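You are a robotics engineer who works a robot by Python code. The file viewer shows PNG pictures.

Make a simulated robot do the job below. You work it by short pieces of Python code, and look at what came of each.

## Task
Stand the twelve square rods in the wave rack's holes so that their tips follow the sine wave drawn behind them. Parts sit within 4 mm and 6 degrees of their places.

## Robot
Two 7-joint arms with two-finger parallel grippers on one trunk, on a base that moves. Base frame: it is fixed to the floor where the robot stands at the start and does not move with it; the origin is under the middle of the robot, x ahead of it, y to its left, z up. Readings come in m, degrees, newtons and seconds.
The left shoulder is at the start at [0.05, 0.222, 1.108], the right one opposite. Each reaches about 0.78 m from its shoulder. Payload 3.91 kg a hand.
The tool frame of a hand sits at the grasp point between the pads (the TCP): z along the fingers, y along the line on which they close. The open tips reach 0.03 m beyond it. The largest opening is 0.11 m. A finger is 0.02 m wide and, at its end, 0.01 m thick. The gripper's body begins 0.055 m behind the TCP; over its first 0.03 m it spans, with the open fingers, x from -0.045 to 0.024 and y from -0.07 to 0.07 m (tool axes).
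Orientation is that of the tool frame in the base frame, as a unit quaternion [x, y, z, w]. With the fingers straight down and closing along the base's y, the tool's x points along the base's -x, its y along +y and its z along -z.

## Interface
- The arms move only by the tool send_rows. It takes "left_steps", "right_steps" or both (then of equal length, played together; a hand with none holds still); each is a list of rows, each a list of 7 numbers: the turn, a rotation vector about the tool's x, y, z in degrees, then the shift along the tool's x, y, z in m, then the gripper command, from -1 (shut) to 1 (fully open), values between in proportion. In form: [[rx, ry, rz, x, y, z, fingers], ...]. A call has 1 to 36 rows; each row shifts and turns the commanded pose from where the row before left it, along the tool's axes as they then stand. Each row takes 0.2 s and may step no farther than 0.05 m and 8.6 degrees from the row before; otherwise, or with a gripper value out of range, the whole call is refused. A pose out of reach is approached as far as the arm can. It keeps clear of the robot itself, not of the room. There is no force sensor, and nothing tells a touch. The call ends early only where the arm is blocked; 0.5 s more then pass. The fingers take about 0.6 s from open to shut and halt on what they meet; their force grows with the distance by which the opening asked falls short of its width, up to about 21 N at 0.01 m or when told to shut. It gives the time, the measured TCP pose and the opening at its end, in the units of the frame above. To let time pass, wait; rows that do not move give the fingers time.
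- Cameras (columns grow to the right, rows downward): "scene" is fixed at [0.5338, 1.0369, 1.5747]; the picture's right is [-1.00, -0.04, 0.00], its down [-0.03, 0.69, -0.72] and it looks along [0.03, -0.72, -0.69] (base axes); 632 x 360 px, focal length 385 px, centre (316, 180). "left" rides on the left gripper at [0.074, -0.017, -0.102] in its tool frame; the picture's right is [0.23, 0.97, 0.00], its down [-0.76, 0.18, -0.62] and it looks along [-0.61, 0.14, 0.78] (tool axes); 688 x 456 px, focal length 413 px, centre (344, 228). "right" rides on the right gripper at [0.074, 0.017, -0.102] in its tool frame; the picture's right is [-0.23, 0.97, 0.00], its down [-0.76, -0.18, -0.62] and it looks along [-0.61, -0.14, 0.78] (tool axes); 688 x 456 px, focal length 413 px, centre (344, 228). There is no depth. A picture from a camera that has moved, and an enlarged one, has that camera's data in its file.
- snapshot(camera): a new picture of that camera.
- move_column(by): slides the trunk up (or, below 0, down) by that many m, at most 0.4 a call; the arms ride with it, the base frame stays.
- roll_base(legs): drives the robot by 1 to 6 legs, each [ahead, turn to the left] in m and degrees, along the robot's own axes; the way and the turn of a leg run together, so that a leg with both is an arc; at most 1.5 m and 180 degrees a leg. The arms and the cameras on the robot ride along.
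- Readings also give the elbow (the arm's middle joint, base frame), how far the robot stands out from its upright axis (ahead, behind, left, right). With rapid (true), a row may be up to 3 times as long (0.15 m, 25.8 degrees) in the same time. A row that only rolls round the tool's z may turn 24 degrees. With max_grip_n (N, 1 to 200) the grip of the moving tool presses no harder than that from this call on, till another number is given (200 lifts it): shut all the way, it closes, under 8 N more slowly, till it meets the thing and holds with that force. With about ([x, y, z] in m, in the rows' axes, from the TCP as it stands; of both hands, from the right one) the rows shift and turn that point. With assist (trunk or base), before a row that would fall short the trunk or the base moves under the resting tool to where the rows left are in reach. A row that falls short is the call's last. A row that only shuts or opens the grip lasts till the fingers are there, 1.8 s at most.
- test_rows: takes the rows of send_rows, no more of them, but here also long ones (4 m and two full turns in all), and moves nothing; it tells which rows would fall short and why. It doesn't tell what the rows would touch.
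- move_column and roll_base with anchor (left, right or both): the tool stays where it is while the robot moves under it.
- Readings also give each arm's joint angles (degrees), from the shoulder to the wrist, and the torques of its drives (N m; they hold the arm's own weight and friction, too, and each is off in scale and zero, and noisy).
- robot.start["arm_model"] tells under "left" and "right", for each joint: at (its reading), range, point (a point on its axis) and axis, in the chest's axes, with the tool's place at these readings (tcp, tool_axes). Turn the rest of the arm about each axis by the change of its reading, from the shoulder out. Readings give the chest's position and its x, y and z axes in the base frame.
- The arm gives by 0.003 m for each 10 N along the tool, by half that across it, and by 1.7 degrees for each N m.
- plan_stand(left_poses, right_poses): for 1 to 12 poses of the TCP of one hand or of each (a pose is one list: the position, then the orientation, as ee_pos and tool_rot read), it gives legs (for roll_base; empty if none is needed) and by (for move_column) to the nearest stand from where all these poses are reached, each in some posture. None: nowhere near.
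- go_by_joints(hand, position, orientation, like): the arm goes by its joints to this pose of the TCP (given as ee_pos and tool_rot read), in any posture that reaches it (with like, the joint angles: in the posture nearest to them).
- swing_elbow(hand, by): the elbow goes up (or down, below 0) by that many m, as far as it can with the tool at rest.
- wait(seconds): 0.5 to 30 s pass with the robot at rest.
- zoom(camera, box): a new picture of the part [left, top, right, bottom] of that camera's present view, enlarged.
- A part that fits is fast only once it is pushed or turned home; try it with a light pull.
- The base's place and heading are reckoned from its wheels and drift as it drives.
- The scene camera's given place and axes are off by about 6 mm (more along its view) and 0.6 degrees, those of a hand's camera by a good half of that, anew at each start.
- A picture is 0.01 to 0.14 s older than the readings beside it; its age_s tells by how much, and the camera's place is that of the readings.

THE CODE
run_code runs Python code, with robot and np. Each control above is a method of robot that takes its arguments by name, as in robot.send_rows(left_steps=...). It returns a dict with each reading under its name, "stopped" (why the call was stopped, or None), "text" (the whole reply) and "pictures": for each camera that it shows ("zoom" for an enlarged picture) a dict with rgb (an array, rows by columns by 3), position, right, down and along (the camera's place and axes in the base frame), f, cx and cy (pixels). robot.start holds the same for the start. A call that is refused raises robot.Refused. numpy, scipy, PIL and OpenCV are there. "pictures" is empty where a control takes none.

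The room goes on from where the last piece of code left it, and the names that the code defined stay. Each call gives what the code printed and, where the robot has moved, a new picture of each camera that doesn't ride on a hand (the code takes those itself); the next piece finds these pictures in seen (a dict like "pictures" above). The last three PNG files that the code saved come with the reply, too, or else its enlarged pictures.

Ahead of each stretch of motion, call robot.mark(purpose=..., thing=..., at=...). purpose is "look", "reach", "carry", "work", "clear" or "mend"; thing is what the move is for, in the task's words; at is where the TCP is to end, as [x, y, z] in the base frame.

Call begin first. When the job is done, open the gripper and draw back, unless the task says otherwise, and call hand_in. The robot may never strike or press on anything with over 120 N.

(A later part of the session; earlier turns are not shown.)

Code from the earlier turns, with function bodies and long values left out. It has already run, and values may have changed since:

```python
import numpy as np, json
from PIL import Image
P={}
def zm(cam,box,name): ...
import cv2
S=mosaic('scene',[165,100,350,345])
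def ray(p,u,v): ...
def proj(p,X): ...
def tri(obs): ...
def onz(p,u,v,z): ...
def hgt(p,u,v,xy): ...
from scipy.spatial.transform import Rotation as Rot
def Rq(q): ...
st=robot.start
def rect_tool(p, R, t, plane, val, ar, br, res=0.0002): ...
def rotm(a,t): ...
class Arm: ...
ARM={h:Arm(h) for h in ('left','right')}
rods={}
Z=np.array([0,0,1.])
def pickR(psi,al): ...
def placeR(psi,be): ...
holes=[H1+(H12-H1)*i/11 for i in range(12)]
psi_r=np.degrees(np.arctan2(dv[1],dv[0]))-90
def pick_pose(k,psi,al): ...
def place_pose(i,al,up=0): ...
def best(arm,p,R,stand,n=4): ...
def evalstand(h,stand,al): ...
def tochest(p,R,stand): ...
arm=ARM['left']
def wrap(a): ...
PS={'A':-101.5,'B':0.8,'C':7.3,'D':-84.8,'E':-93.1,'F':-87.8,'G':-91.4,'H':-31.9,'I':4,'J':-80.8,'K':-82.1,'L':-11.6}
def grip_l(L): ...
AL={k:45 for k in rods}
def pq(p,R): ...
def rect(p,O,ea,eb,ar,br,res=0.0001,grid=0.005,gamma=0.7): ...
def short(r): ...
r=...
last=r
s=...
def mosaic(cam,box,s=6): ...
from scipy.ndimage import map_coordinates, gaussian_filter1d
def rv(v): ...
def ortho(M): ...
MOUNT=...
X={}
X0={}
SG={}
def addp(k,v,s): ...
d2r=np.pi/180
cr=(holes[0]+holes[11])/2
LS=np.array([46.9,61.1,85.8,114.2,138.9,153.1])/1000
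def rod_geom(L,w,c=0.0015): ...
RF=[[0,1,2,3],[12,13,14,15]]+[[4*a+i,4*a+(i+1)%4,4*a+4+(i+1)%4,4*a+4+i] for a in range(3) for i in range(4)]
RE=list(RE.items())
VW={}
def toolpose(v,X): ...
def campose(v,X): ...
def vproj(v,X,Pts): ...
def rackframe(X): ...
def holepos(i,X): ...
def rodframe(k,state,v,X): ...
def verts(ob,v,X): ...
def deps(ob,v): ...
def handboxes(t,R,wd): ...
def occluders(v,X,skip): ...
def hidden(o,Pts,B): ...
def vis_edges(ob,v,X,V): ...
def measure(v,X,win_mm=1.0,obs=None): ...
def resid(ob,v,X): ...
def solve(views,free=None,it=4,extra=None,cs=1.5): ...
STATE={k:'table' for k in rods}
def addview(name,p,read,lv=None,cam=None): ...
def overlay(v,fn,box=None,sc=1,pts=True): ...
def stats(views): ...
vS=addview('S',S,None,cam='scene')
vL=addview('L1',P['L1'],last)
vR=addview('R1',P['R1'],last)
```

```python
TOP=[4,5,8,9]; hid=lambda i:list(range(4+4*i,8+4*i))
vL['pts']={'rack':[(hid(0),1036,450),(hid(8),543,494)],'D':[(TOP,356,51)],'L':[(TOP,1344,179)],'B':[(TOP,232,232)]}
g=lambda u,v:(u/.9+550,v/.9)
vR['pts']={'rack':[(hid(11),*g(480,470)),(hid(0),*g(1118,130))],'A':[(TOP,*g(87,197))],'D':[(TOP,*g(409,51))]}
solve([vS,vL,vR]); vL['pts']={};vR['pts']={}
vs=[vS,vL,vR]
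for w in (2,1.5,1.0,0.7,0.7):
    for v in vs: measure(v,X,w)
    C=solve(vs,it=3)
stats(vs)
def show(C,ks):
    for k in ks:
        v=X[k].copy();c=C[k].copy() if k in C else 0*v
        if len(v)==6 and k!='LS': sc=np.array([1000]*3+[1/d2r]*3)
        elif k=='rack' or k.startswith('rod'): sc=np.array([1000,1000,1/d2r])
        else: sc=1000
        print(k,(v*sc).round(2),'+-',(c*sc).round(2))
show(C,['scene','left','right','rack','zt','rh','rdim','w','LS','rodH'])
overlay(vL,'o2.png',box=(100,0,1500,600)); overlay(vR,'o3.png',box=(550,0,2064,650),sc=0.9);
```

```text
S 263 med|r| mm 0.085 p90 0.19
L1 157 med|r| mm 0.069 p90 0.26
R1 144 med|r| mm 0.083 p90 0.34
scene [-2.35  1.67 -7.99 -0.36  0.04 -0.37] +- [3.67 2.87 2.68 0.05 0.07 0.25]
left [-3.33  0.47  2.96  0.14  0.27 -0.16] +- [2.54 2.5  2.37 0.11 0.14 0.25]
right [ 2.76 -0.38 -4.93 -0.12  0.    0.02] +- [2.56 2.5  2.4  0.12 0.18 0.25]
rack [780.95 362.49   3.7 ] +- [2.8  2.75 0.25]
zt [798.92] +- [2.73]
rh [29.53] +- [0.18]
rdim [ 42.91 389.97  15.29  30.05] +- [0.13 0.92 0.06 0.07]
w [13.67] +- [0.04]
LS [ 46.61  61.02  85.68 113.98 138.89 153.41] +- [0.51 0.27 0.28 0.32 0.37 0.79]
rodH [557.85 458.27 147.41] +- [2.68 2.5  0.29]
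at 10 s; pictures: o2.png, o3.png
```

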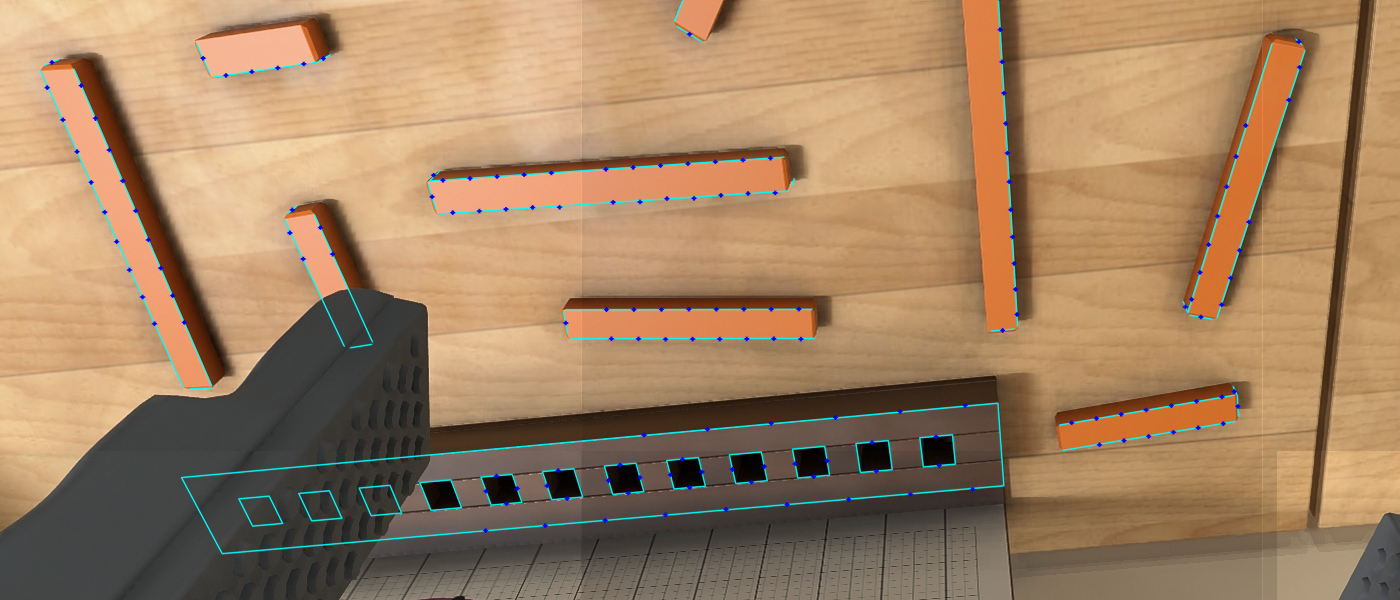

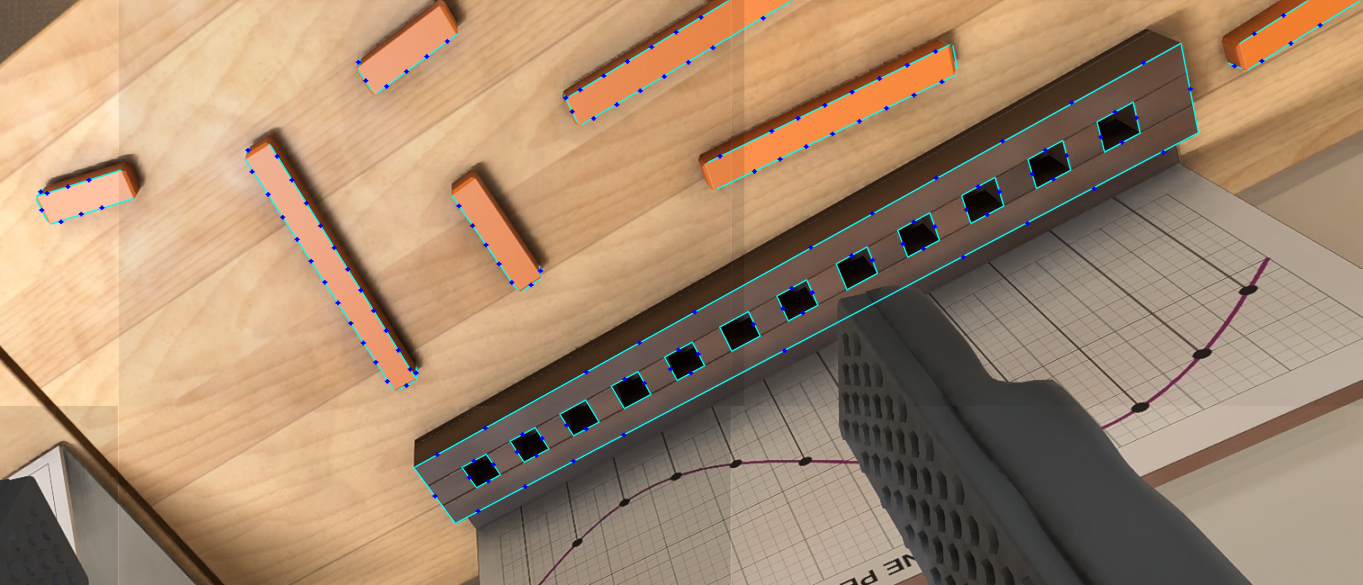

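```python
Fa=mosaic('left',[90,80,204,230],s=6); Fb=mosaic('left',[460,155,574,305],s=6)
def gam(im,g=0.55): return np.clip(255*(im/255.)**g,0,255).astype(np.uint8)
im=np.hstack([gam(Fa['rgb']),gam(Fb['rgb'])]); Image.fromarray(im).save('fa.png')
Fs=mosaic('scene',[265,40,335,150],s=6); Image.fromarray(gam(Fs['rgb'],0.7)).resize((840,1320),Image.BICUBIC).save('fs.png')
print(Fa['cx'],Fa['cy'],Fb['cx'],Fb['cy'],Fs['cx'],Fs['cy'])
```

```text
1524.0 888.0 -696.0 438.0 306.0 840.0
at 10 s; pictures: fa.png, fs.png
```

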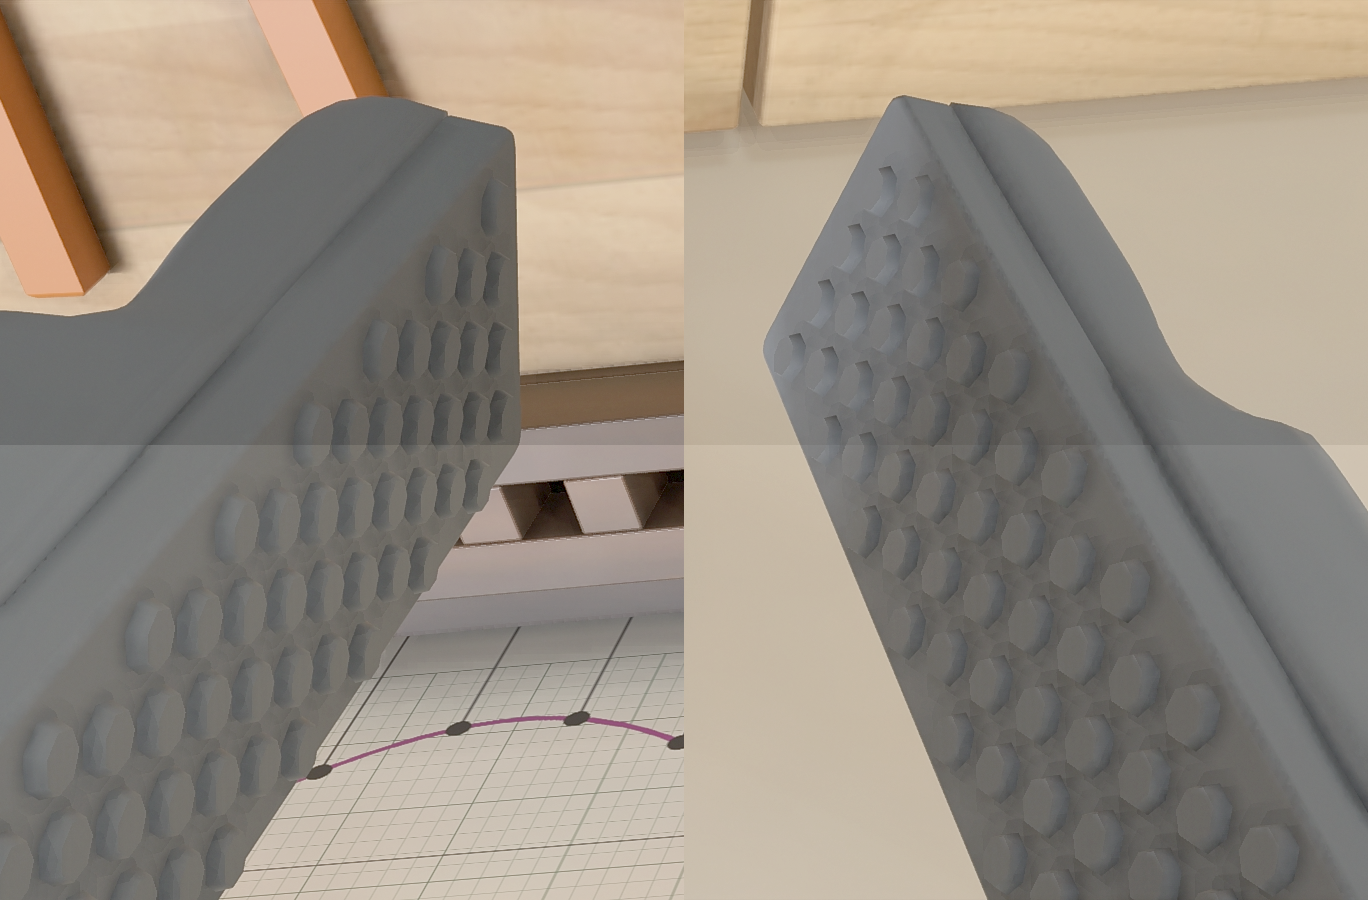

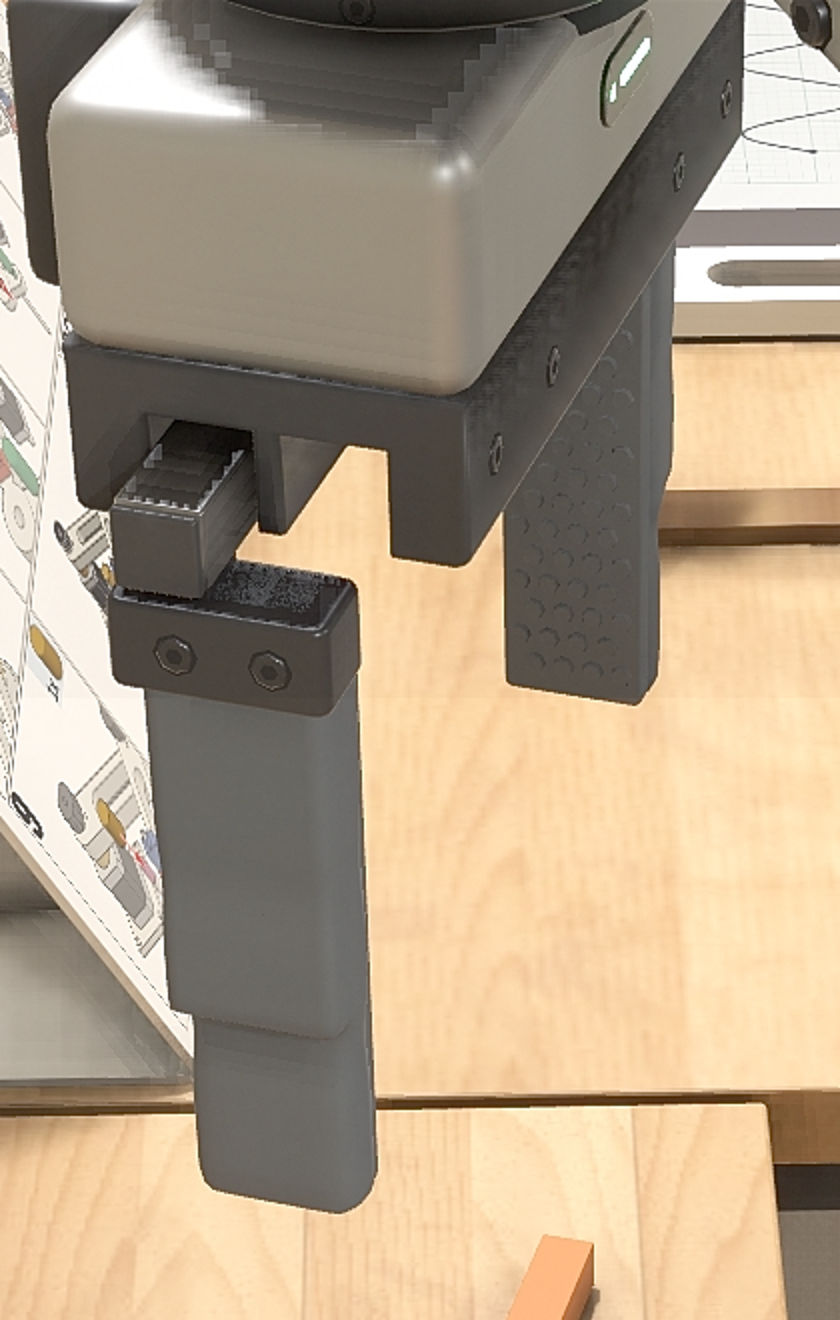

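```python
addp('fin',[0.010,0.030,0.055,0.0],[.0007,.001,.0004,.0004])
def tproj(X,p,Pt,cam='left'):
    m,C=MOUNT[cam]; d=X[cam]; q=(np.array(Pt)-m-d[:3])@(rv(d[3:])@C); return np.array([p['cx']+p['f']*q[0]/q[2],p['cy']+p['f']*q[1]/q[2]])
def fin_res(X):
    w,zt,ho,xc=X['fin']; r=[]
    for p,s,near,far,fl,nl in ((Fa,-1,(514,128),(521,440),(220,898),(0,745)),(Fb,1,(214,93),(77,347),(304,898),(682,868))):
        r+=list((tproj(X,p,(xc+w,s*ho,zt))-near)/3)+list((tproj(X,p,(xc-w,s*ho,zt))-far)/3)
        for sx,pt,sg in ((-1,fl,3),(1,nl,8)):
            a=tproj(X,p,(xc+sx*w,s*ho,zt));b=tproj(X,p,(xc+sx*w,s*ho,-0.02)); t=(b-a)/np.linalg.norm(b-a); e=np.array(pt)-a; r.append((t[0]*e[1]-t[1]*e[0])/sg)
    return np.array(r)
vFs=dict(cam='scene',pos=vS['pos'],C=vS['C'],f=Fs['f'],cx=Fs['cx'],cy=Fs['cy'])
def fin_scene(X):
    w,zt,ho,xc=X['fin']; t,R=toolpose(vL,X)
    return ((vproj(vFs,X,np.array([[xc-w,-ho,zt],[xc+w,-ho,zt]])@R.T+t)[0]-np.array([[253,342.7],[320.5,353]]))/1.5).ravel()
EX=[(fin_res,['left','fin'],),(fin_scene,['scene','fin','nL1'])]
print(fin_res(X).round(1),fin_scene(X).round(1))
C=solve(vs,extra=EX[:1]); print(fin_res(X).round(1),fin_scene(X).round(1)); show(C,['scene','left','right','rack','zt','fin'])
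C=solve(vs,extra=EX); print(fin_res(X).round(1),fin_scene(X).round(1)); show(C,['scene','left','right','rack','zt','fin','nL1','nR1']); stats(vs)
```

```text
[17.   0.3 15.   4.7 18.5  6.7  8.3  0.1  6.7  2.9  6.6  0.5] [-2.1 -0.7 -1.3 -0.1]
[ 0.6 -0.8  0.   1.1 -0.2 -0.7  0.  -0.4  0.4  0.2  0.9 -3.1] [ 1.5 -5.6  0.6 -5.3]
scene [-0.85  3.74 -8.64 -0.35  0.05 -0.42] +- [1.67 1.38 1.71 0.05 0.07 0.14]
left [-3.86  2.41  3.81  0.05  0.29 -0.11] +- [0.65 0.34 1.19 0.09 0.12 0.1 ]
right [ 2.66  1.6  -3.87 -0.14 -0.02  0.07] +- [1.45 1.14 1.51 0.12 0.17 0.16]
rack [781.91 364.29   3.65] +- [1.36 0.94 0.13]
zt [797.9] +- [1.82]
fin [ 9.64 29.83 55.11  0.01] +- [0.1  0.93 0.37 0.4 ]
[ 0.7 -0.9  0.2  0.9 -0.  -0.6  0.1 -0.5  0.4  0.   0.6 -3.3] [ 0.4 -0.8 -0.1 -0.3]
scene [-1.56  2.37 -6.42 -0.3   0.03 -0.41] +- [1.52 1.28 1.43 0.04 0.07 0.13]
left [-2.96  2.35  2.68  0.08  0.22 -0.09] +- [0.54 0.34 1.05 0.09 0.1  0.1 ]
right [ 3.59  1.51 -5.08 -0.15 -0.1   0.08] +- [1.38 1.13 1.39 0.12 0.16 0.16]
rack [781.39 364.18   3.65] +- [1.08 0.93 0.13]
zt [800.24] +- [1.55]
fin [ 9.74 30.07 55.71 -0.02] +- [0.09 0.92 0.25 0.4 ]
nL1 [ 0.07 -0.05 -0.07 -0.07 -0.    0.02] +- [0.5  0.49 0.49 0.08 0.09 0.1 ]
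nR1 [-0.06  0.05  0.1   0.01 -0.01 -0.01] +- [0.5 0.5 0.5 0.1 0.1 0.1]
S 263 med|r| mm 0.084 p90 0.20
L1 157 med|r| mm 0.073 p90 0.25
R1 144 med|r| mm 0.087 p90 0.34
at 10 s; pictures: none, as the robot has not moved
```

```python
def gcmd(w): return float(np.clip(2*w/0.11-1,-1,1))
def pose(r,h='left'): return np.array(r[h+'_ee_pos']),Rq(r[h+'_tool_rot'])
def sstep(s,a,b): t=np.clip((s-a)/(b-a),0,1); return t*t*(3-2*t)
def bez(Pts,s):
    Pts=[np.array(p,float) for p in Pts]
    while len(Pts)>1: Pts=[(1-s)*a+s*b for a,b in zip(Pts[:-1],Pts[1:])]
    return Pts[0]
def rinterp(R0,R1,t,sign=0):
    w=Rot.from_matrix(R0.T@R1).as_rotvec(); a=np.linalg.norm(w)
    if sign and a>2.4 and w[2]*sign<0: w=w/a*(a-2*np.pi)
    return R0@rv(w*t)
def sample(fn,dp=0.04,da=8.0,ease=(0.5,0.85),tail=(0.75,0.45,0.2)):
    ss=np.linspace(0,1,401); Ps=[fn(s) for s in ss]; c=[0]
    for (p,R),(q,Q) in zip(Ps[:-1],Ps[1:]):
        c.append(c[-1]+max(np.linalg.norm(q-p)/dp,np.degrees(np.linalg.norm(Rot.from_matrix(R.T@Q).as_rotvec()))/da)+1e-9)
    n=max(0,int(np.ceil(c[-1]-sum(ease)-sum(tail)))); w=np.array(list(ease)+[1]*n+list(tail)); t=np.cumsum(w)/w.sum()*c[-1]
    return [fn(s) for s in np.interp(t,c,ss)]
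def torows(p,R,poses,grips):
    rows=[]
    if np.isscalar(grips): grips=[grips]*len(poses)
    for (q,Q),g in zip(poses,grips):
        rows.append([float(a) for a in np.r_[np.degrees(Rot.from_matrix(R.T@Q).as_rotvec()),R.T@(q-p),g]]); p,R=q,Q
    return rows
VTX=np.array([-0.0097,0,0.030])
def Lof(k): return X['LS'][rods[k]['cls']]
def gl(k): return {0:0.042,1:0.046,2:0.049}.get(rods[k]['cls'],0.055)
PS['H']=148
def pick(k,clear=0.0015):
    x,y,a=X['rod'+k]; psi=np.degrees(a); psi=psi if abs(wrap(psi-PS[k]))<90 else psi+180
    R,u=pickR(psi,AL[k]); g=np.array([x,y,X['zt'][0]+clear])+u*(Lof(k)/2-gl(k))
    return g-R@VTX,R
def boxpts(c,R,h,n=0.006):
    ax=[np.linspace(-a,a,max(2,int(2*a/n)+1)) for a in h]; Gd=np.stack(np.meshgrid(*ax),-1).reshape(-1,3)
    Gd=Gd[(np.abs(np.abs(Gd)-h)<1e-9).any(1)]; return Gd@R.T+c
def handpts(wd):
    B=[]
    for s in (-1,1): B+=[((0,s*(wd/2+.005),.016),(.0097,.005,.014),.003),((0,s*(wd/2+.0075),-.026),(.012,.0075,.029),.005)]
    B+=[((0,0,-.085),(.024,.072,.03),.012),((-.034,0,-.095),(.012,.03,.025),.012),((0,0,-.17),(.042,.045,.06),.02),((.074,-.017,-.102),(.02,.022,.02),.012)]
    return np.vstack([boxpts(np.array(c),np.eye(3),np.array(h),n) for c,h,n in B])
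def obstacles(skip=()):
    o,R=rackframe(X); zt=X['zt'][0]
    B={'table':(np.array([.9,.3,zt-.1]),np.eye(3),np.array([.7,1.5,.1])),'rack':(o-Z*.015,R,np.array([.022,.195,.015])),
       'board':(o+R[:,0]*.049+Z*.068,R,np.array([.004,.196,.098])),'wall':(o+R[:,0]*.18+Z*.3,R,np.array([.1,1,.6]))}
    for k,s in STATE.items():
        if s in('table','rack') and k not in skip:
            c,Q=rodframe(k,s,None,X); B[k]=(c,Q,np.array([Lof(k)/2,.007,.007]))
    return B
def clearance(poses,wd,held=None,skip=(),sub=3):
    B=obstacles(skip); out={}
    if np.isscalar(wd): wd=[wd]*len(poses)
    rp=None if held is None else boxpts(rods[held]['th'],rods[held]['Rh'],np.array([Lof(held)/2,.007,.007]),.004)
    for i in range(len(poses)):
        hp=handpts(wd[i])
        for t in (np.arange(1,sub+1)/sub if i else [1]):
            p=poses[i-1][0]*(1-t)+poses[i][0]*t; R=rinterp(poses[i-1][1],poses[i][1],t) if i else poses[0][1]
            for nm,pts in (('hand',hp),('rod',rp)):
                if pts is None: continue
                W=pts@R.T+p
                for k,(c,Q,h) in B.items():
                    d=np.abs((W-c)@Q)-h; d=np.linalg.norm(np.maximum(d,0),axis=1)+np.minimum(d.max(1),0)
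                    if d.min()<out.get((nm,k),(9,))[0]: out[(nm,k)]=(d.min(),i)
    return {a+'-'+b:(round(float(d*1000),1),i) for (a,b),(d,i) in sorted(out.items(),key=lambda e:e[1][0]) if d<0.025}
def standof(r): c=r['chest position']; return (c[0],c[1],r['robot x, y, heading'][2],c[2])
def fkw(q,r,h='left'):
    x,y,th,zc=standof(r); Rb=rotm(Z,np.radians(th)); p,R,Ps,_=ARM[h].fk(np.radians(q),True); o=np.array([x,y,zc]); return Rb@p+o,Rb@R,Ps@Rb.T+o
# right park
p0,R0=pose(last,'right'); Rp,_=placeR(50,32); pp=np.array([0.47,-0.05,1.19])
rposes=sample(lambda s:(bez([p0,(p0+pp)/2+[0.03,0,0.0],pp],s),rinterp(R0,Rp,s)),dp=0.045)
rrows=torows(p0,R0,rposes,1.0); print(len(rrows)); print(robot.test_rows(right_steps=rrows)['text'])
# left to H
pg,Rg=pick('H'); pre=pg+Z*0.07-Rg[:,2]*0.03
for seed in ([60,47,-90,104,81,-93,42],[30,60,-55,104,75,-93,30]):
    q,e,m=arm.ik(*tochest(pre,Rg,standof(last)),np.radians(seed),ns=0.05); print(np.degrees(q).round(),e,m)
qH=np.degrees(q); q0=np.array(last['left_joint angles'])
for t in np.linspace(0,1,9):
    p,R,Ps=fkw(q0+(qH-q0)*t,last); print(p.round(3),R[:,2].round(2),'elbow',Ps[3].round(2),'wrist',Ps[5].round(2))
print(clearance([(pre,Rg),(pg,Rg)],0.034))
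```

```text
12
right hand would fall short: row 10, 11, 12 (row 10: joint 6, 7 at its end (1 is at the shoulder); short by 0.019 m and 4.0 degrees; another posture of the arm reaches the last pose; with assist the robot looks for a place from which the rows are in reach)
[  81.   46. -100.  106.  103. -101.   44.] 4.1072768197780484e-16 13.636214905204495
[  77.   47.  -95.  106.  101. -104.   45.] 2.383690197227948e-16 10.736003371718935
[0.567 0.532 1.254] [ 0.  0. -1.] elbow [0.4  0.75 1.36] wrist [0.57 0.53 1.44]
[0.587 0.47  1.264] [-0.05 -0.66 -0.75] elbow [0.4  0.78 1.31] wrist [0.6  0.6  1.41]
[0.643 0.449 1.317] [ 0.09 -0.98 -0.19] elbow [0.4  0.8  1.26] wrist [0.63 0.63 1.35]
[0.734 0.477 1.334] [ 0.42 -0.88  0.23] elbow [0.42 0.8  1.22] wrist [0.65 0.64 1.29]
[0.823 0.501 1.265] [ 0.75 -0.63  0.19] elbow [0.45 0.79 1.17] wrist [0.68 0.62 1.23]
[0.855 0.477 1.13 ] [ 0.83 -0.5  -0.25] elbow [0.49 0.77 1.14] wrist [0.7  0.57 1.18]
[0.8   0.426 0.996] [ 0.51 -0.43 -0.75] elbow [0.53 0.74 1.13] wrist [0.7  0.51 1.14]
[0.686 0.407 0.92 ] [-0.05 -0.18 -0.98] elbow [0.56 0.7  1.13] wrist [0.7  0.44 1.11]
[0.586 0.442 0.926] [-0.48  0.31 -0.82] elbow [0.59 0.65 1.14] wrist [0.68 0.38 1.08]
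{'hand-table': (1.5, 1), 'hand-H': (10.0, 1)}
at 10 s; pictures: scene
```

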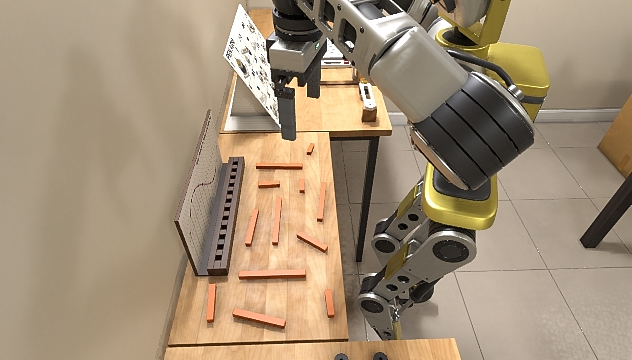

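```python
def visholes(t,R,cam='right'):
    m,Cm=MOUNT[cam]; o=t+R@m; Cc=R@Cm; Hs=np.array([holepos(i,X) for i in range(12)])+Z*.005; d=(Hs-o)@Cc
    uv=413*d[:,:2]/d[:,2:]; ok=(abs(uv[:,0])<335)&(abs(uv[:,1])<215)&~hidden(o,Hs,handboxes(t,R,.11)); return ''.join('o' if a else '.' for a in ok)
for pp in ([0.47,-0.05,1.19],[0.52,-0.05,1.19]):
  for ps,tl_ in ((20,25),(30,25),(30,35),(40,25),(40,35)):
    Rp,_=placeR(ps,tl_); pp=np.array(pp)
    rposes=sample(lambda s:(bez([p0,(p0+pp)/2+[0.03,0,0.0],pp],s),rinterp(R0,Rp,s)),dp=0.045)
    print(pp,ps,tl_,visholes(pp,Rp),robot.test_rows(right_steps=torows(p0,R0,rposes,1.0))['text'][:110])
def inhand(k,clear=0.0015):
    p,R=pick(k,clear); c,Q=rodframe(k,'table',None,X); u=pickR(0,AL[k])[0].T@np.array([1,0,0.])
    rods[k]['th']=R.T@(c-p); rods[k]['Rh']=np.stack([u,[0,1,0],np.cross(u,[0,1,0])],1)
def place(k,i,up):
    # TCP pose that puts the rod's lower end 'up' above the rack top, over hole i
    d=X.get('h'+k,np.zeros(6)); R0=rods[k]['Rh']; th=rods[k]['th']+R0@d[:3]; Rh=R0@rv(d[3:])
    o,Rr=rackframe(X); Q=Rr@np.array([[0,0,1.],[0,1,0],[-1,0,0]])
    # local x (towards lower end) = down; local z = (towards the camera) = -forward
    Q=Rr@np.array([[0,0,-1.],[0,-1,0],[-1,0,0]]) if False else Q
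    R=Q@Rh.T; c=holepos(i,X)+Z*(up+Lof(k)/2); return c-R@th,R
for k in rods: inhand(k)
print(place('H',11,0.006)); print(placeR(3.65,55)[0])
```

```text
[ 0.47 -0.05  1.19] 20 25 ooooooo...oo every row is in reach
[ 0.47 -0.05  1.19] 30 25 .......ooooo every row is in reach
[ 0.47 -0.05  1.19] 30 35 oooooooooooo every row is in reach
[ 0.47 -0.05  1.19] 40 25 ..oooooooooo right hand would fall short: row 10, 11 (row 10: joint 6, 7 at its end (1 is at the shoulder); short by 0.011 
[ 0.47 -0.05  1.19] 40 35 ..oooooooooo right hand would fall short: row 10, 11 (row 10: joint 6, 7 at its end (1 is at the shoulder); short by 0.014 
[ 0.52 -0.05  1.19] 20 25 .ooooooooooo every row is in reach
[ 0.52 -0.05  1.19] 30 25 oooo....oooo every row is in reach
[ 0.52 -0.05  1.19] 30 35 oooooooooooo right hand would fall short: row 11 (row 11: joint 6, 7 at its end (1 is at the shoulder); short by 0.005 m an
[ 0.52 -0.05  1.19] 40 25 ....oooooooo right hand would fall short: row 10, 11 (row 10: joint 6, 7 at its end (1 is at the shoulder); short by 0.018 
[ 0.52 -0.05  1.19] 40 35 oooooooooooo right hand would fall short: row 9, 10, 11 (row 9: joint 6, 7 at its end (1 is at the shoulder); short by 0.00
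(array([0.7671, 0.1979, 0.894 ]), array([[-0.5724, -0.0637,  0.8175],
       [-0.0365,  0.998 ,  0.0521],
       [-0.8192,  0.    , -0.5736]]))
[[-0.5724 -0.0637  0.8175]
 [-0.0365  0.998   0.0521]
 [-0.8192  0.     -0.5736]]
at 10 s; pictures: scene
```

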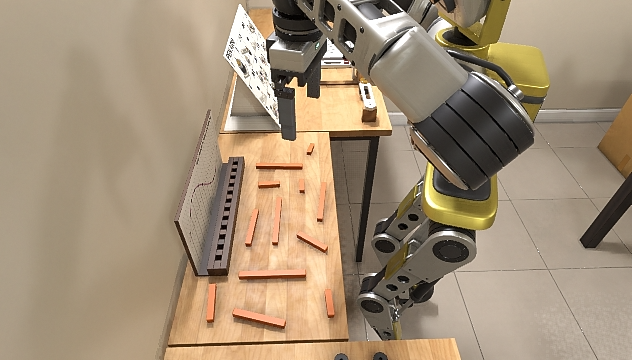

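```python
pp=np.array([0.47,-0.05,1.19]); Rp,_=placeR(30,35)
rposes=sample(lambda s:(bez([p0,(p0+pp)/2+[0.03,0,0.0],pp],s),rinterp(R0,Rp,s)),dp=0.045)
robot.mark(purpose='clear',thing='right hand, out of the way of the rods',at=pp.tolist())
last=robot.send_rows(right_steps=torows(p0,R0,rposes,1.0)); print(last['text'])
def perr(r,p,R,h='left'):
    a,B=pose(r,h); return ((a-p)*1000).round(2),np.degrees(Rot.from_matrix(B@R.T).as_rotvec()).round(2)
print(perr(last,pp,Rp,'right'), last['pictures'].keys())
def coarse(p,R,wps):
    # long rows for test_rows; wps: (p,R,sign,n)
    out=[]
    for q,Q,sg,n in wps:
        for t in np.arange(1,n+1)/n: out.append((p*(1-t)+q*t,rinterp(R,Q,t,sg)))
        p,R=q,Q
    return out
def chain(seq):
    wps=[]
    for k,i in seq:
        pg,Rg=pick(k); ph,Rh=place(k,i,0.006)
        wps+=[(pg+Z*.07,Rg,-1,2),(pg,Rg,0,1),(pg+Z*.07,Rg,0,1),(ph+Z*.02-np.array([.02,0,0]),Rh,1,2),(ph-Z*.032,Rh,0,1),(ph+Z*.03-np.array([.06,0,0]),Rh,0,1)]
    p,R=pose(last); return robot.test_rows(left_steps=torows(p,R,coarse(p,R,wps),0))['text']
for seq in ([('H',11),('A',9)],[('K',10),('A',9)],[('L',5),('A',9)],[('D',9),('C',10)],[('F',3)],[('I',3)],[('C',10)]):
    try: print(seq,chain(seq))
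    except Exception as e: print(seq,e)
```

```text
time: 13.2
left_ee_pos: [0.5676, 0.5327, 1.2547]
left_tool_rot: [0.134, 0.991, 0.0, 0.0]
left_width: 0.11
left_joint angles: [5.9, 121.8, 31.9, 116.7, -43.2, 104.0, -139.5]
left_joint torques: [5.67, 6.76, 4.96, -3.68, -0.04, -0.11, 0.04]
left_elbow: [0.3997, 0.7521, 1.3606]
right_ee_pos: [0.4691, -0.0486, 1.1915]
right_tool_rot: [-0.247, 0.921, 0.076, 0.292]
right_width: 0.11
right_joint angles: [40.2, 63.5, 11.7, 128.9, -75.7, 109.7, -172.6]
right_joint torques: [6.04, 5.97, 4.3, -0.39, -0.29, -0.58, 0.03]
right_elbow: [0.2402, -0.2001, 1.1067]
right joints allow a turn about the tool's z of: [350.0, 0.0]
trunk travel left (down, up): [-0.435, 0.047]
robot x, y, heading: [0.2291, 0.3121, -15.4]
stands out: [0.391, 0.293, 0.544, 0.564]
chest position: [0.2296, 0.3134, 1.1944]
chest axes: [[0.9642, -0.2653, 0.0001], [0.2653, 0.9642, 0.0], [-0.0002, 0.0, 1.0]]
(array([-0.9,  1.4,  1.5]), array([-0.15, -0.22, -0.05])) dict_keys([])
[('H', 11), ('A', 9)] left hand would fall short: row 2, 3, 4, 5, 6, 7, 8, 9, 10, 11, 12, 13, 14, 15, 16 (row 2: joint 1, 2 at its end (1 is at the shoulder); short by 0.018 m and 2.0 degrees; another posture of the arm reaches the last pose; with assist the robot looks for a place from which the rows are in reach)
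[('K', 10), ('A', 9)] every row is in reach
[('L', 5), ('A', 9)] every row is in reach
[('D', 9), ('C', 10)] left hand would fall short: row 2, 3, 4, 5, 6, 7, 8, 9, 10, 11, 12, 13, 14, 15, 16 (row 2: joint 1, 2 at its end (1 is at the shoulder); short by 0.008 m and 2.0 degrees; another posture of the arm reaches the last pose; with assist the robot looks for a place from which the rows are in reach)
[('F', 3)] left hand would fall short: row 3, 7, 8 (row 3: joint 1, 2, 7 at its end (1 is at the shoulder); short by 0.035 m and 0.0 degrees; another posture of the arm reaches the last pose; with assist the robot looks for a place from which the rows are in reach)
[('I', 3)] left hand would fall short: row 2, 3, 4, 5, 6 (row 2: joint 4 at its end (1 is at the shoulder); short by 0.147 m and 80.0 degrees; another posture of the arm reaches the last pose; with assist the robot looks for a place from which the rows are in reach)
[('C', 10)] left hand would fall short: row 1, 2, 3, 4, 5, 6, 7, 8 (row 1: joint 4 at its end (1 is at the shoulder); short by 0.017 m and 8.0 degrees; another posture of the arm reaches the last pose; with assist the robot looks for a place from which the rows are in reach)
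at 13 s; pictures: scene
```

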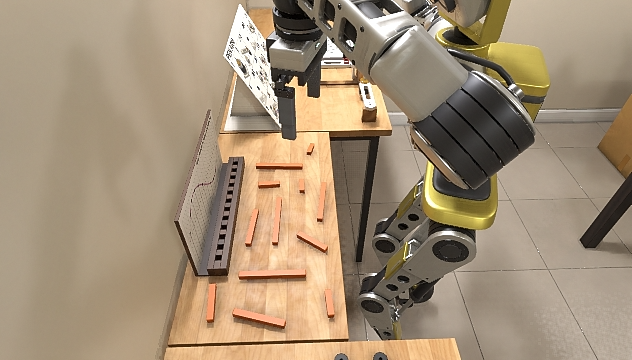

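```python
b=onz(P['left0'],640,283,0.83); print('shaft on the neighbouring table',b,hgt(P['left0'],667,313,b))
WOPEN=0.034
def reach_path(p,R,k,via=None,sign=-1,h=0.035):
    pg,Rg=pick(k); pre=pg+Z*h-Rg[:,2]*0.008
    ctl=[p]+(via or [])+[pre+Z*0.08,pre]
    return sample(lambda s:(bez(ctl,s),rinterp(R,Rg,sstep(s,-0.15,0.92) if False else np.clip(s/0.9,0,1),sign)))
p,R=pose(last); poses=reach_path(p,R,'K',via=[p*0.5+pick('K')[0]*0.5+Z*0.08])
n=len(poses); wd=np.interp(np.arange(n),[n*0.2,n*0.7],[0.11,WOPEN]); rows=torows(p,R,poses,[gcmd(w) for w in wd])
t=robot.test_rows(left_steps=rows)['text']; cl=clearance(poses,wd); print(n,t,cl)
if t.startswith('every'):
    robot.mark(purpose='reach',thing='square rod, 61 mm',at=pick('K')[0].tolist())
    last=robot.send_rows(left_steps=rows); CMD=poses[-1]; print(short(last),perr(last,*CMD))
    P['L2']=mosaic('left',[0,0,688,300],s=2); P['R2']=mosaic('right',[0,0,688,300],s=3)
    v2=addview('L2',P['L2'],last); vR2=addview('R2',P['R2'],last); overlay(v2,'o1.png'); overlay(vR2,'o2.png',sc=0.65)
```

```text
shaft on the neighbouring table [0.5408 0.827  0.83  ] [0.5374 0.8292 0.8907]
18 every row is in reach {}
{'stopped': None, 'time': 17.4, 'left_ee_pos': [0.5115, 0.6573, 0.8675], 'left_tool_rot': [0.694, -0.609, 0.291, 0.251], 'left_width': 0.0344, 'left_joint angles': [56.6, 112.4, -113.1, 109.6, -23.1, 43.4, -129.6], 'left_joint torques': [-0.78, 7.18, 5.42, 0.72, 0.27, 0.36, 0.02], 'left_elbow': [0.3281, 0.8081, 1.2411], 'chest position': [0.2297, 0.3135, 1.1945], 'robot x, y, heading': [0.2291, 0.3121, -15.4]} (array([ 1.04, -1.28, -2.97]), array([-0.15, -0.37, -0.16]))
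at 17 s; pictures: scene, o1.png, o2.png
```

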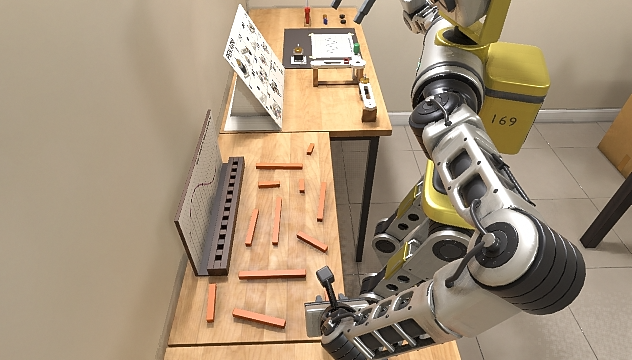

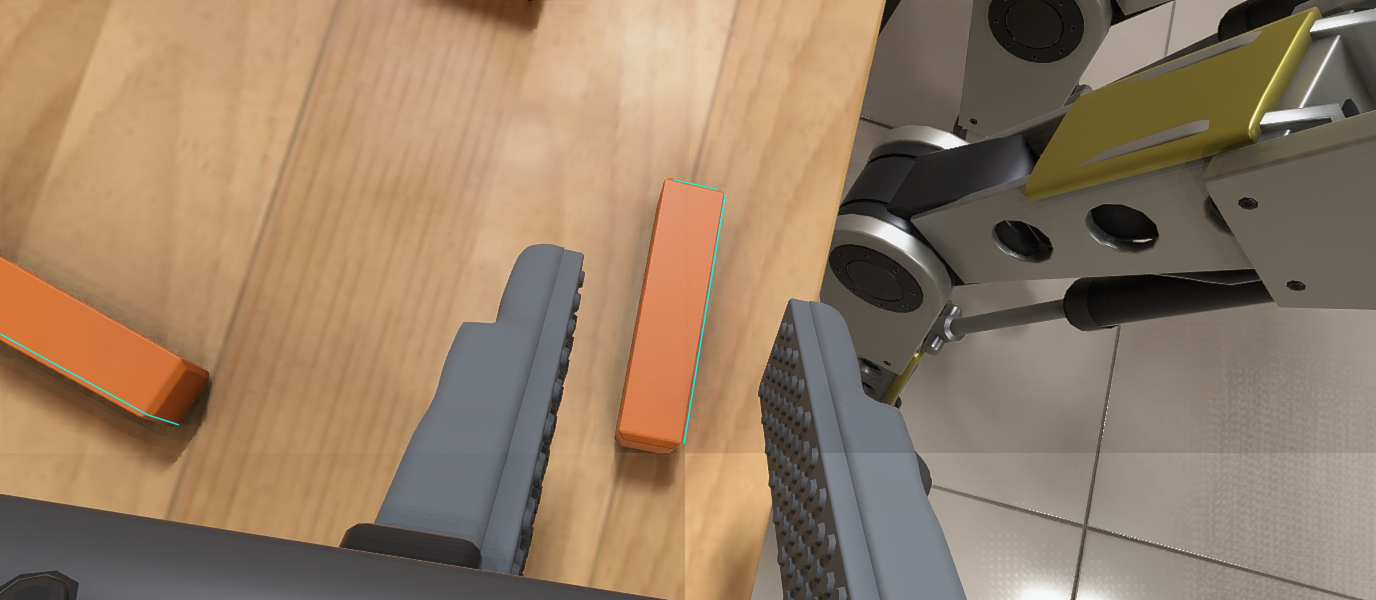

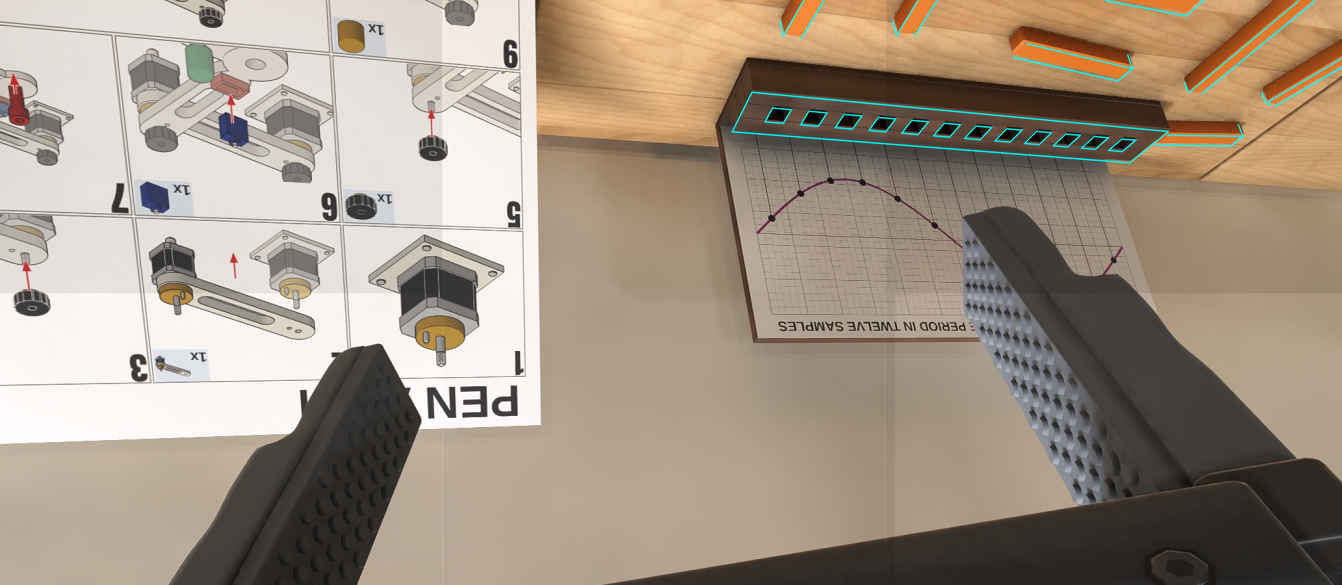

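```python
def vis_edges(ob,v,X,V):
    if ob=='rack': return [(4*a+i,4*a+(i+1)%4) for a in range(13) for i in range(4)]
    o,_=campose(v,X); cen=V.mean(0); fr=[]; uv,_=vproj(v,X,V)
    for f in RF:
        n=np.cross(V[f[1]]-V[f[0]],V[f[2]]-V[f[0]]); m=V[f].mean(0); n*=np.sign(n@(m-cen))/np.linalg.norm(n)
        fr.append(n@(o-m)/np.linalg.norm(o-m))
    out=[]
    for (a,b),fs in RE:
        if np.linalg.norm(V[a]-V[b])<0.005: continue
        t=uv[b]-uv[a]; t/=np.linalg.norm(t)+1e-9; ws=[]
        for f in fs:
            if fr[f]>0:
                e=uv[[i for i in RF[f] if i not in (a,b)]].mean(0)-uv[a]; ws.append(abs(t[0]*e[1]-t[1]*e[0]))
        if not ws or min(ws)<3.0: continue
        if v['state'][ob]=='table' and V[[a,b],2].max()<X['zt'][0]+0.003: continue
        out.append((a,b))
    return out
vs=[vS,vL,vR,v2,vR2]
for w in (1.5,1.0,0.6,0.6):
    for v in vs: measure(v,X,w if v in (v2,vR2) or False else 0.6) if False else measure(v,X,w if v['name'] in ('L2','R2') else 0.6)
    C=solve(vs,it=2,extra=EX)
stats(vs); show(C,['scene','left','right','rack','zt','rh','w','rdim','LS','fin','nL1','nL2','nR1','nR2','rodK'])
overlay(v2,'o1.png',box=(0,100,1000,550),sc=1.3)
print(v2['t'],last['left_ee_pos'],CMD[0])
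s=robot.snapshot(camera='left')['pictures']['left']; print(s['position'],P['L2']['position'])
```

```text
S 313 med|r| mm 0.090 p90 0.27
L1 175 med|r| mm 0.087 p90 0.23
R1 170 med|r| mm 0.067 p90 0.26
L2 14 med|r| mm 0.078 p90 0.31
R2 144 med|r| mm 0.122 p90 0.24
scene [ 1.16  2.21 -7.06 -0.27  0.06 -0.66] +- [1.01 0.86 1.28 0.03 0.05 0.08]
left [-3.34  2.78  3.97  0.14  0.23  0.04] +- [0.44 0.3  0.85 0.08 0.1  0.09]
right [ 2.8   1.97 -4.83 -0.14  0.04  0.37] +- [0.78 0.87 1.1  0.08 0.09 0.1 ]
rack [780.69 363.51   3.38] +- [0.57 0.53 0.08]
zt [799.28] +- [0.72]
rh [29.55] +- [0.1]
w [13.68] +- [0.03]
rdim [ 42.98 389.23  15.17  29.99] +- [0.09 0.55 0.05 0.04]
LS [ 46.81  61.29  85.57 114.08 138.71 153.31] +- [0.15 0.51 0.21 0.2  0.29 0.26]
fin [ 9.7  30.65 55.39 -0.01] +- [0.08 0.71 0.22 0.33]
nL1 [ 0.19  0.08 -0.04 -0.02 -0.   -0.11] +- [0.41 0.42 0.44 0.08 0.09 0.08]
nL2 [-0.25 -0.24 -0.09 -0.    0.02  0.01] +- [0.42 0.44 0.42 0.1  0.1  0.08]
nR1 [-0.13  0.48 -0.16 -0.02  0.01  0.02] +- [0.47 0.45 0.44 0.07 0.08 0.07]
nR2 [ 0.2  -0.33  0.32  0.05  0.02 -0.02] +- [0.47 0.45 0.45 0.07 0.08 0.07]
rodK [515.79 622.58  97.18] +- [0.43 0.56 0.14]
[0.5129 0.6582 0.8704] [0.5115, 0.6573, 0.8675] [0.5105 0.6586 0.8705]
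[0.5261 0.6805 0.9949] [0.5261 0.6805 0.9949]
at 17 s; pictures: o1.png
```

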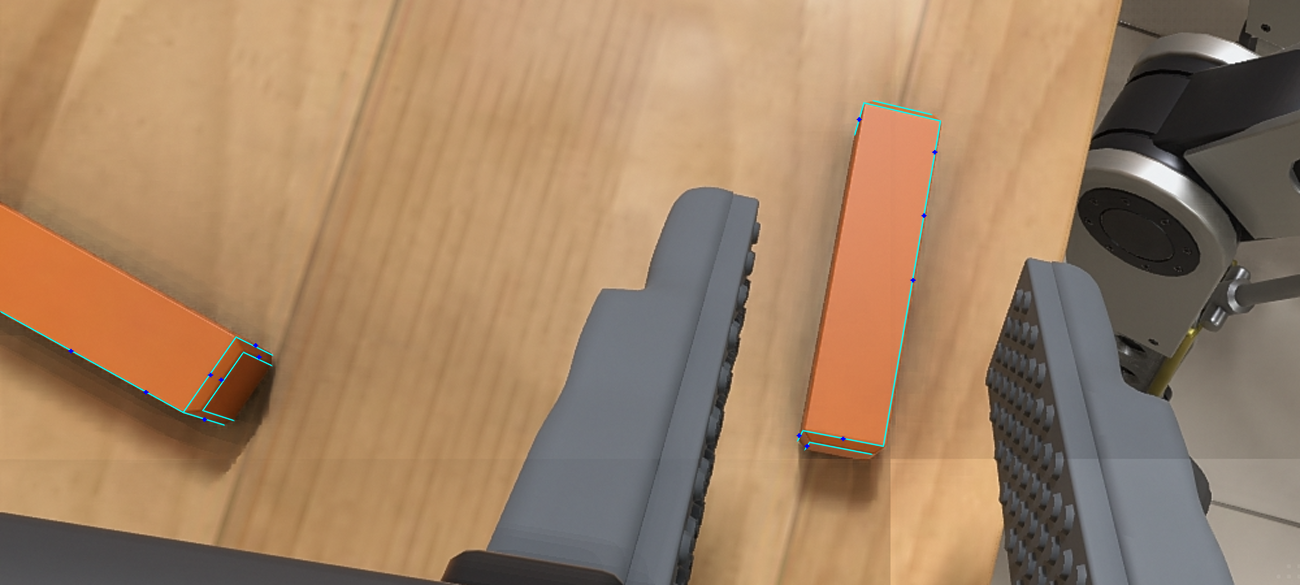

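```python
def now():
    s=robot.snapshot(camera='left')['pictures']['left']; C=ortho(np.stack([s['right'],s['down'],s['along']],1)); m,Cm=MOUNT['left']; R=C@Cm.T
    return s['position']-R@m,R
def dpose(a,b): return ((a[0]-b[0])*1000).round(2),np.degrees(Rot.from_matrix(a[1]@b[1].T).as_rotvec()).round(2)
def line(p,R,q,Q,fr): return [(p+(q-p)*t,rinterp(R,Q,t)) for t in fr]
VTX=np.array([-0.0097,0,X['fin'][1]])
p,R=toolpose(v2,X); pg,Rg=pick('K',0.0018)
poses=line(p,R,pg,Rg,[.25,.55,.78,.92,.98,1.0]); rows=torows(p,R,poses,gcmd(WOPEN))+[[0]*6+[-1]]
print(clearance(poses,WOPEN))
last=robot.send_rows(left_steps=rows); print(short(last)); print(dpose(pose(last),(pg,Rg)),dpose(now(),(pg,Rg)))
def lview(name,box=(230,0,460,300),s=3):
    p=mosaic('left',box,s=s); return addview(name,p,last)
def sethand(k):
    STATE[k]='hand'
inhand('K',0.0018); addp('hK',np.zeros(6),[.003,.0003,.001,.3*d2r,.5*d2r,.3*d2r])
v3=lview('L3',(0,0,688,300),2); overlay(v3,'o1.png')
```

```text
{'hand-table': (2.3, 5), 'hand-K': (9.5, 2)}
{'stopped': None, 'time': 19.3, 'left_ee_pos': [0.5109, 0.6527, 0.83], 'left_tool_rot': [0.694, -0.611, 0.284, 0.252], 'left_width': 0.0129, 'left_joint angles': [59.0, 105.3, -120.8, 105.1, -18.2, 39.4, -135.9], 'left_joint torques': [0.17, 6.22, 4.56, 0.9, 0.3, 0.57, -0.02], 'left_elbow': [0.3566, 0.812, 1.2168], 'chest position': [0.2297, 0.3134, 1.1945], 'robot x, y, heading': [0.2291, 0.3121, -15.4]}
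(array([-1.12,  0.18,  0.38]), array([0.33, 0.2 , 0.04])) (array([-1.51, -0.64,  0.23]), array([ 0.39,  0.18, -0.03]))
at 19 s; pictures: scene, o1.png
```

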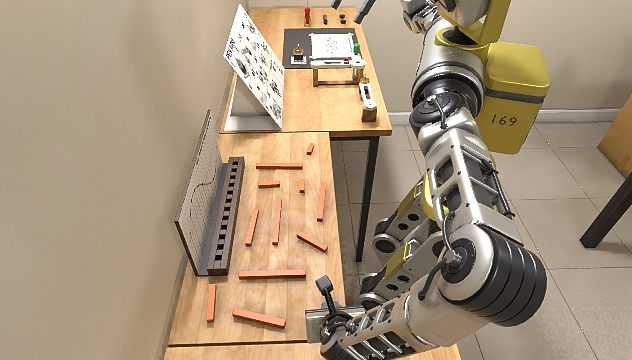

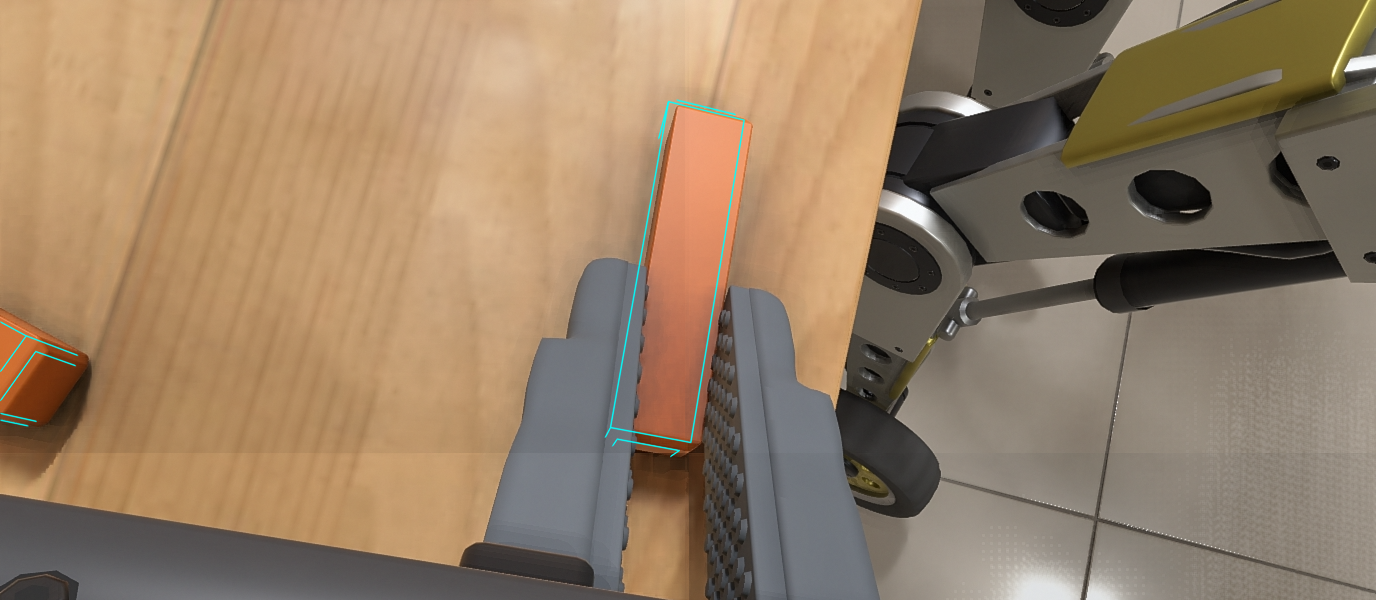

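```python
STATE['K']='hand'
v3=lview('L3',(300,35,414,240),6)
def ontable(k,v):
    def f(X):
        c,Q=rodframe(k,'hand',v,X); return np.array([(c[2]-X['zt'][0]-0.007)/0.0002,Q[2,0]/(0.15*d2r)])
    return (f,['h'+k,'n'+v['name'],'zt'])
EX=EX[:2]+[ontable('K',v3)]
vs=[vS,vL,vR,v2,vR2,v3]
for w in (1.5,1.0,0.6,0.6):
    measure(v3,X,w); C=solve(vs,it=2,extra=EX)
stats(vs); show(C,['left','rack','zt','w','fin','nL3','hK'])
overlay(v3,'o1.png',sc=0.8)
def carry_path(p,R,k,i,up=0.006,lift=0.07,sign=1,back=0.05):
    ph,Rh=place(k,i,up); f=rackframe(X)[1][:,0]
    top=max(ph[2]+0.03,p[2]+lift)
    ctl=[p,p+Z*(top-p[2])*1.2,np.r_[(p*.5+ph*.5)[:2]-f[:2]*back,top+0.02],np.r_[ph[:2]-f[:2]*back,top],ph+Z*0.04,ph]
    return sample(lambda s:(bez(ctl,s),rinterp(R,Rh,sstep(s,0.0,0.9)*0.5+0.5*np.clip((s-0.08)/0.77,0,1),sign)),tail=(0.75,0.5,0.25,0.08))
p,R=toolpose(v3,X); poses=carry_path(p,R,'K',10); rows=torows(p,R,poses,-1)
print(len(rows),robot.test_rows(left_steps=rows)['text'],clearance(poses,0.014,'K'))
print(np.array([q for q,_ in poses]).round(3))
```

```text
S 313 med|r| mm 0.090 p90 0.27
L1 175 med|r| mm 0.087 p90 0.24
R1 170 med|r| mm 0.067 p90 0.26
L2 14 med|r| mm 0.077 p90 0.31
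R2 144 med|r| mm 0.121 p90 0.25
L3 8 med|r| mm 0.086 p90 0.30
left [-3.36  2.72  4.04  0.12  0.23  0.03] +- [0.42 0.29 0.77 0.08 0.09 0.09]
rack [780.7  363.52   3.39] +- [0.56 0.53 0.08]
zt [799.26] +- [0.61]
w [13.68] +- [0.03]
fin [ 9.7  30.72 55.39 -0.03] +- [0.08 0.67 0.21 0.33]
nL3 [ 0.   -0.   -0.03 -0.01 -0.   -0.  ] +- [0.5  0.5  0.43 0.1  0.1  0.1 ]
hK [-0.14  0.04 -0.13  0.18  0.36 -0.13] +- [0.49 0.14 0.62 0.28 0.17 0.25]
20 every row is in reach {'rod-rack': (5.8, 19), 'rod-table': (19.0, 0), 'hand-table': (21.8, 0)}
[[0.512 0.649 0.849]
 [0.518 0.633 0.876]
 [0.529 0.605 0.896]
 [0.543 0.574 0.909]
 [0.557 0.541 0.918]
 [0.573 0.507 0.924]
 [0.59  0.474 0.928]
 [0.607 0.441 0.93 ]
 [0.625 0.409 0.932]
 [0.642 0.379 0.932]
 [0.66  0.35  0.932]
 [0.677 0.323 0.931]
 [0.694 0.299 0.93 ]
 [0.71  0.277 0.928]
 [0.726 0.258 0.925]
 [0.741 0.243 0.922]
 [0.751 0.234 0.918]
 [0.762 0.228 0.908]
 [0.765 0.227 0.899]
 [0.765 0.227 0.895]]
at 19 s; pictures: scene, o1.png
```

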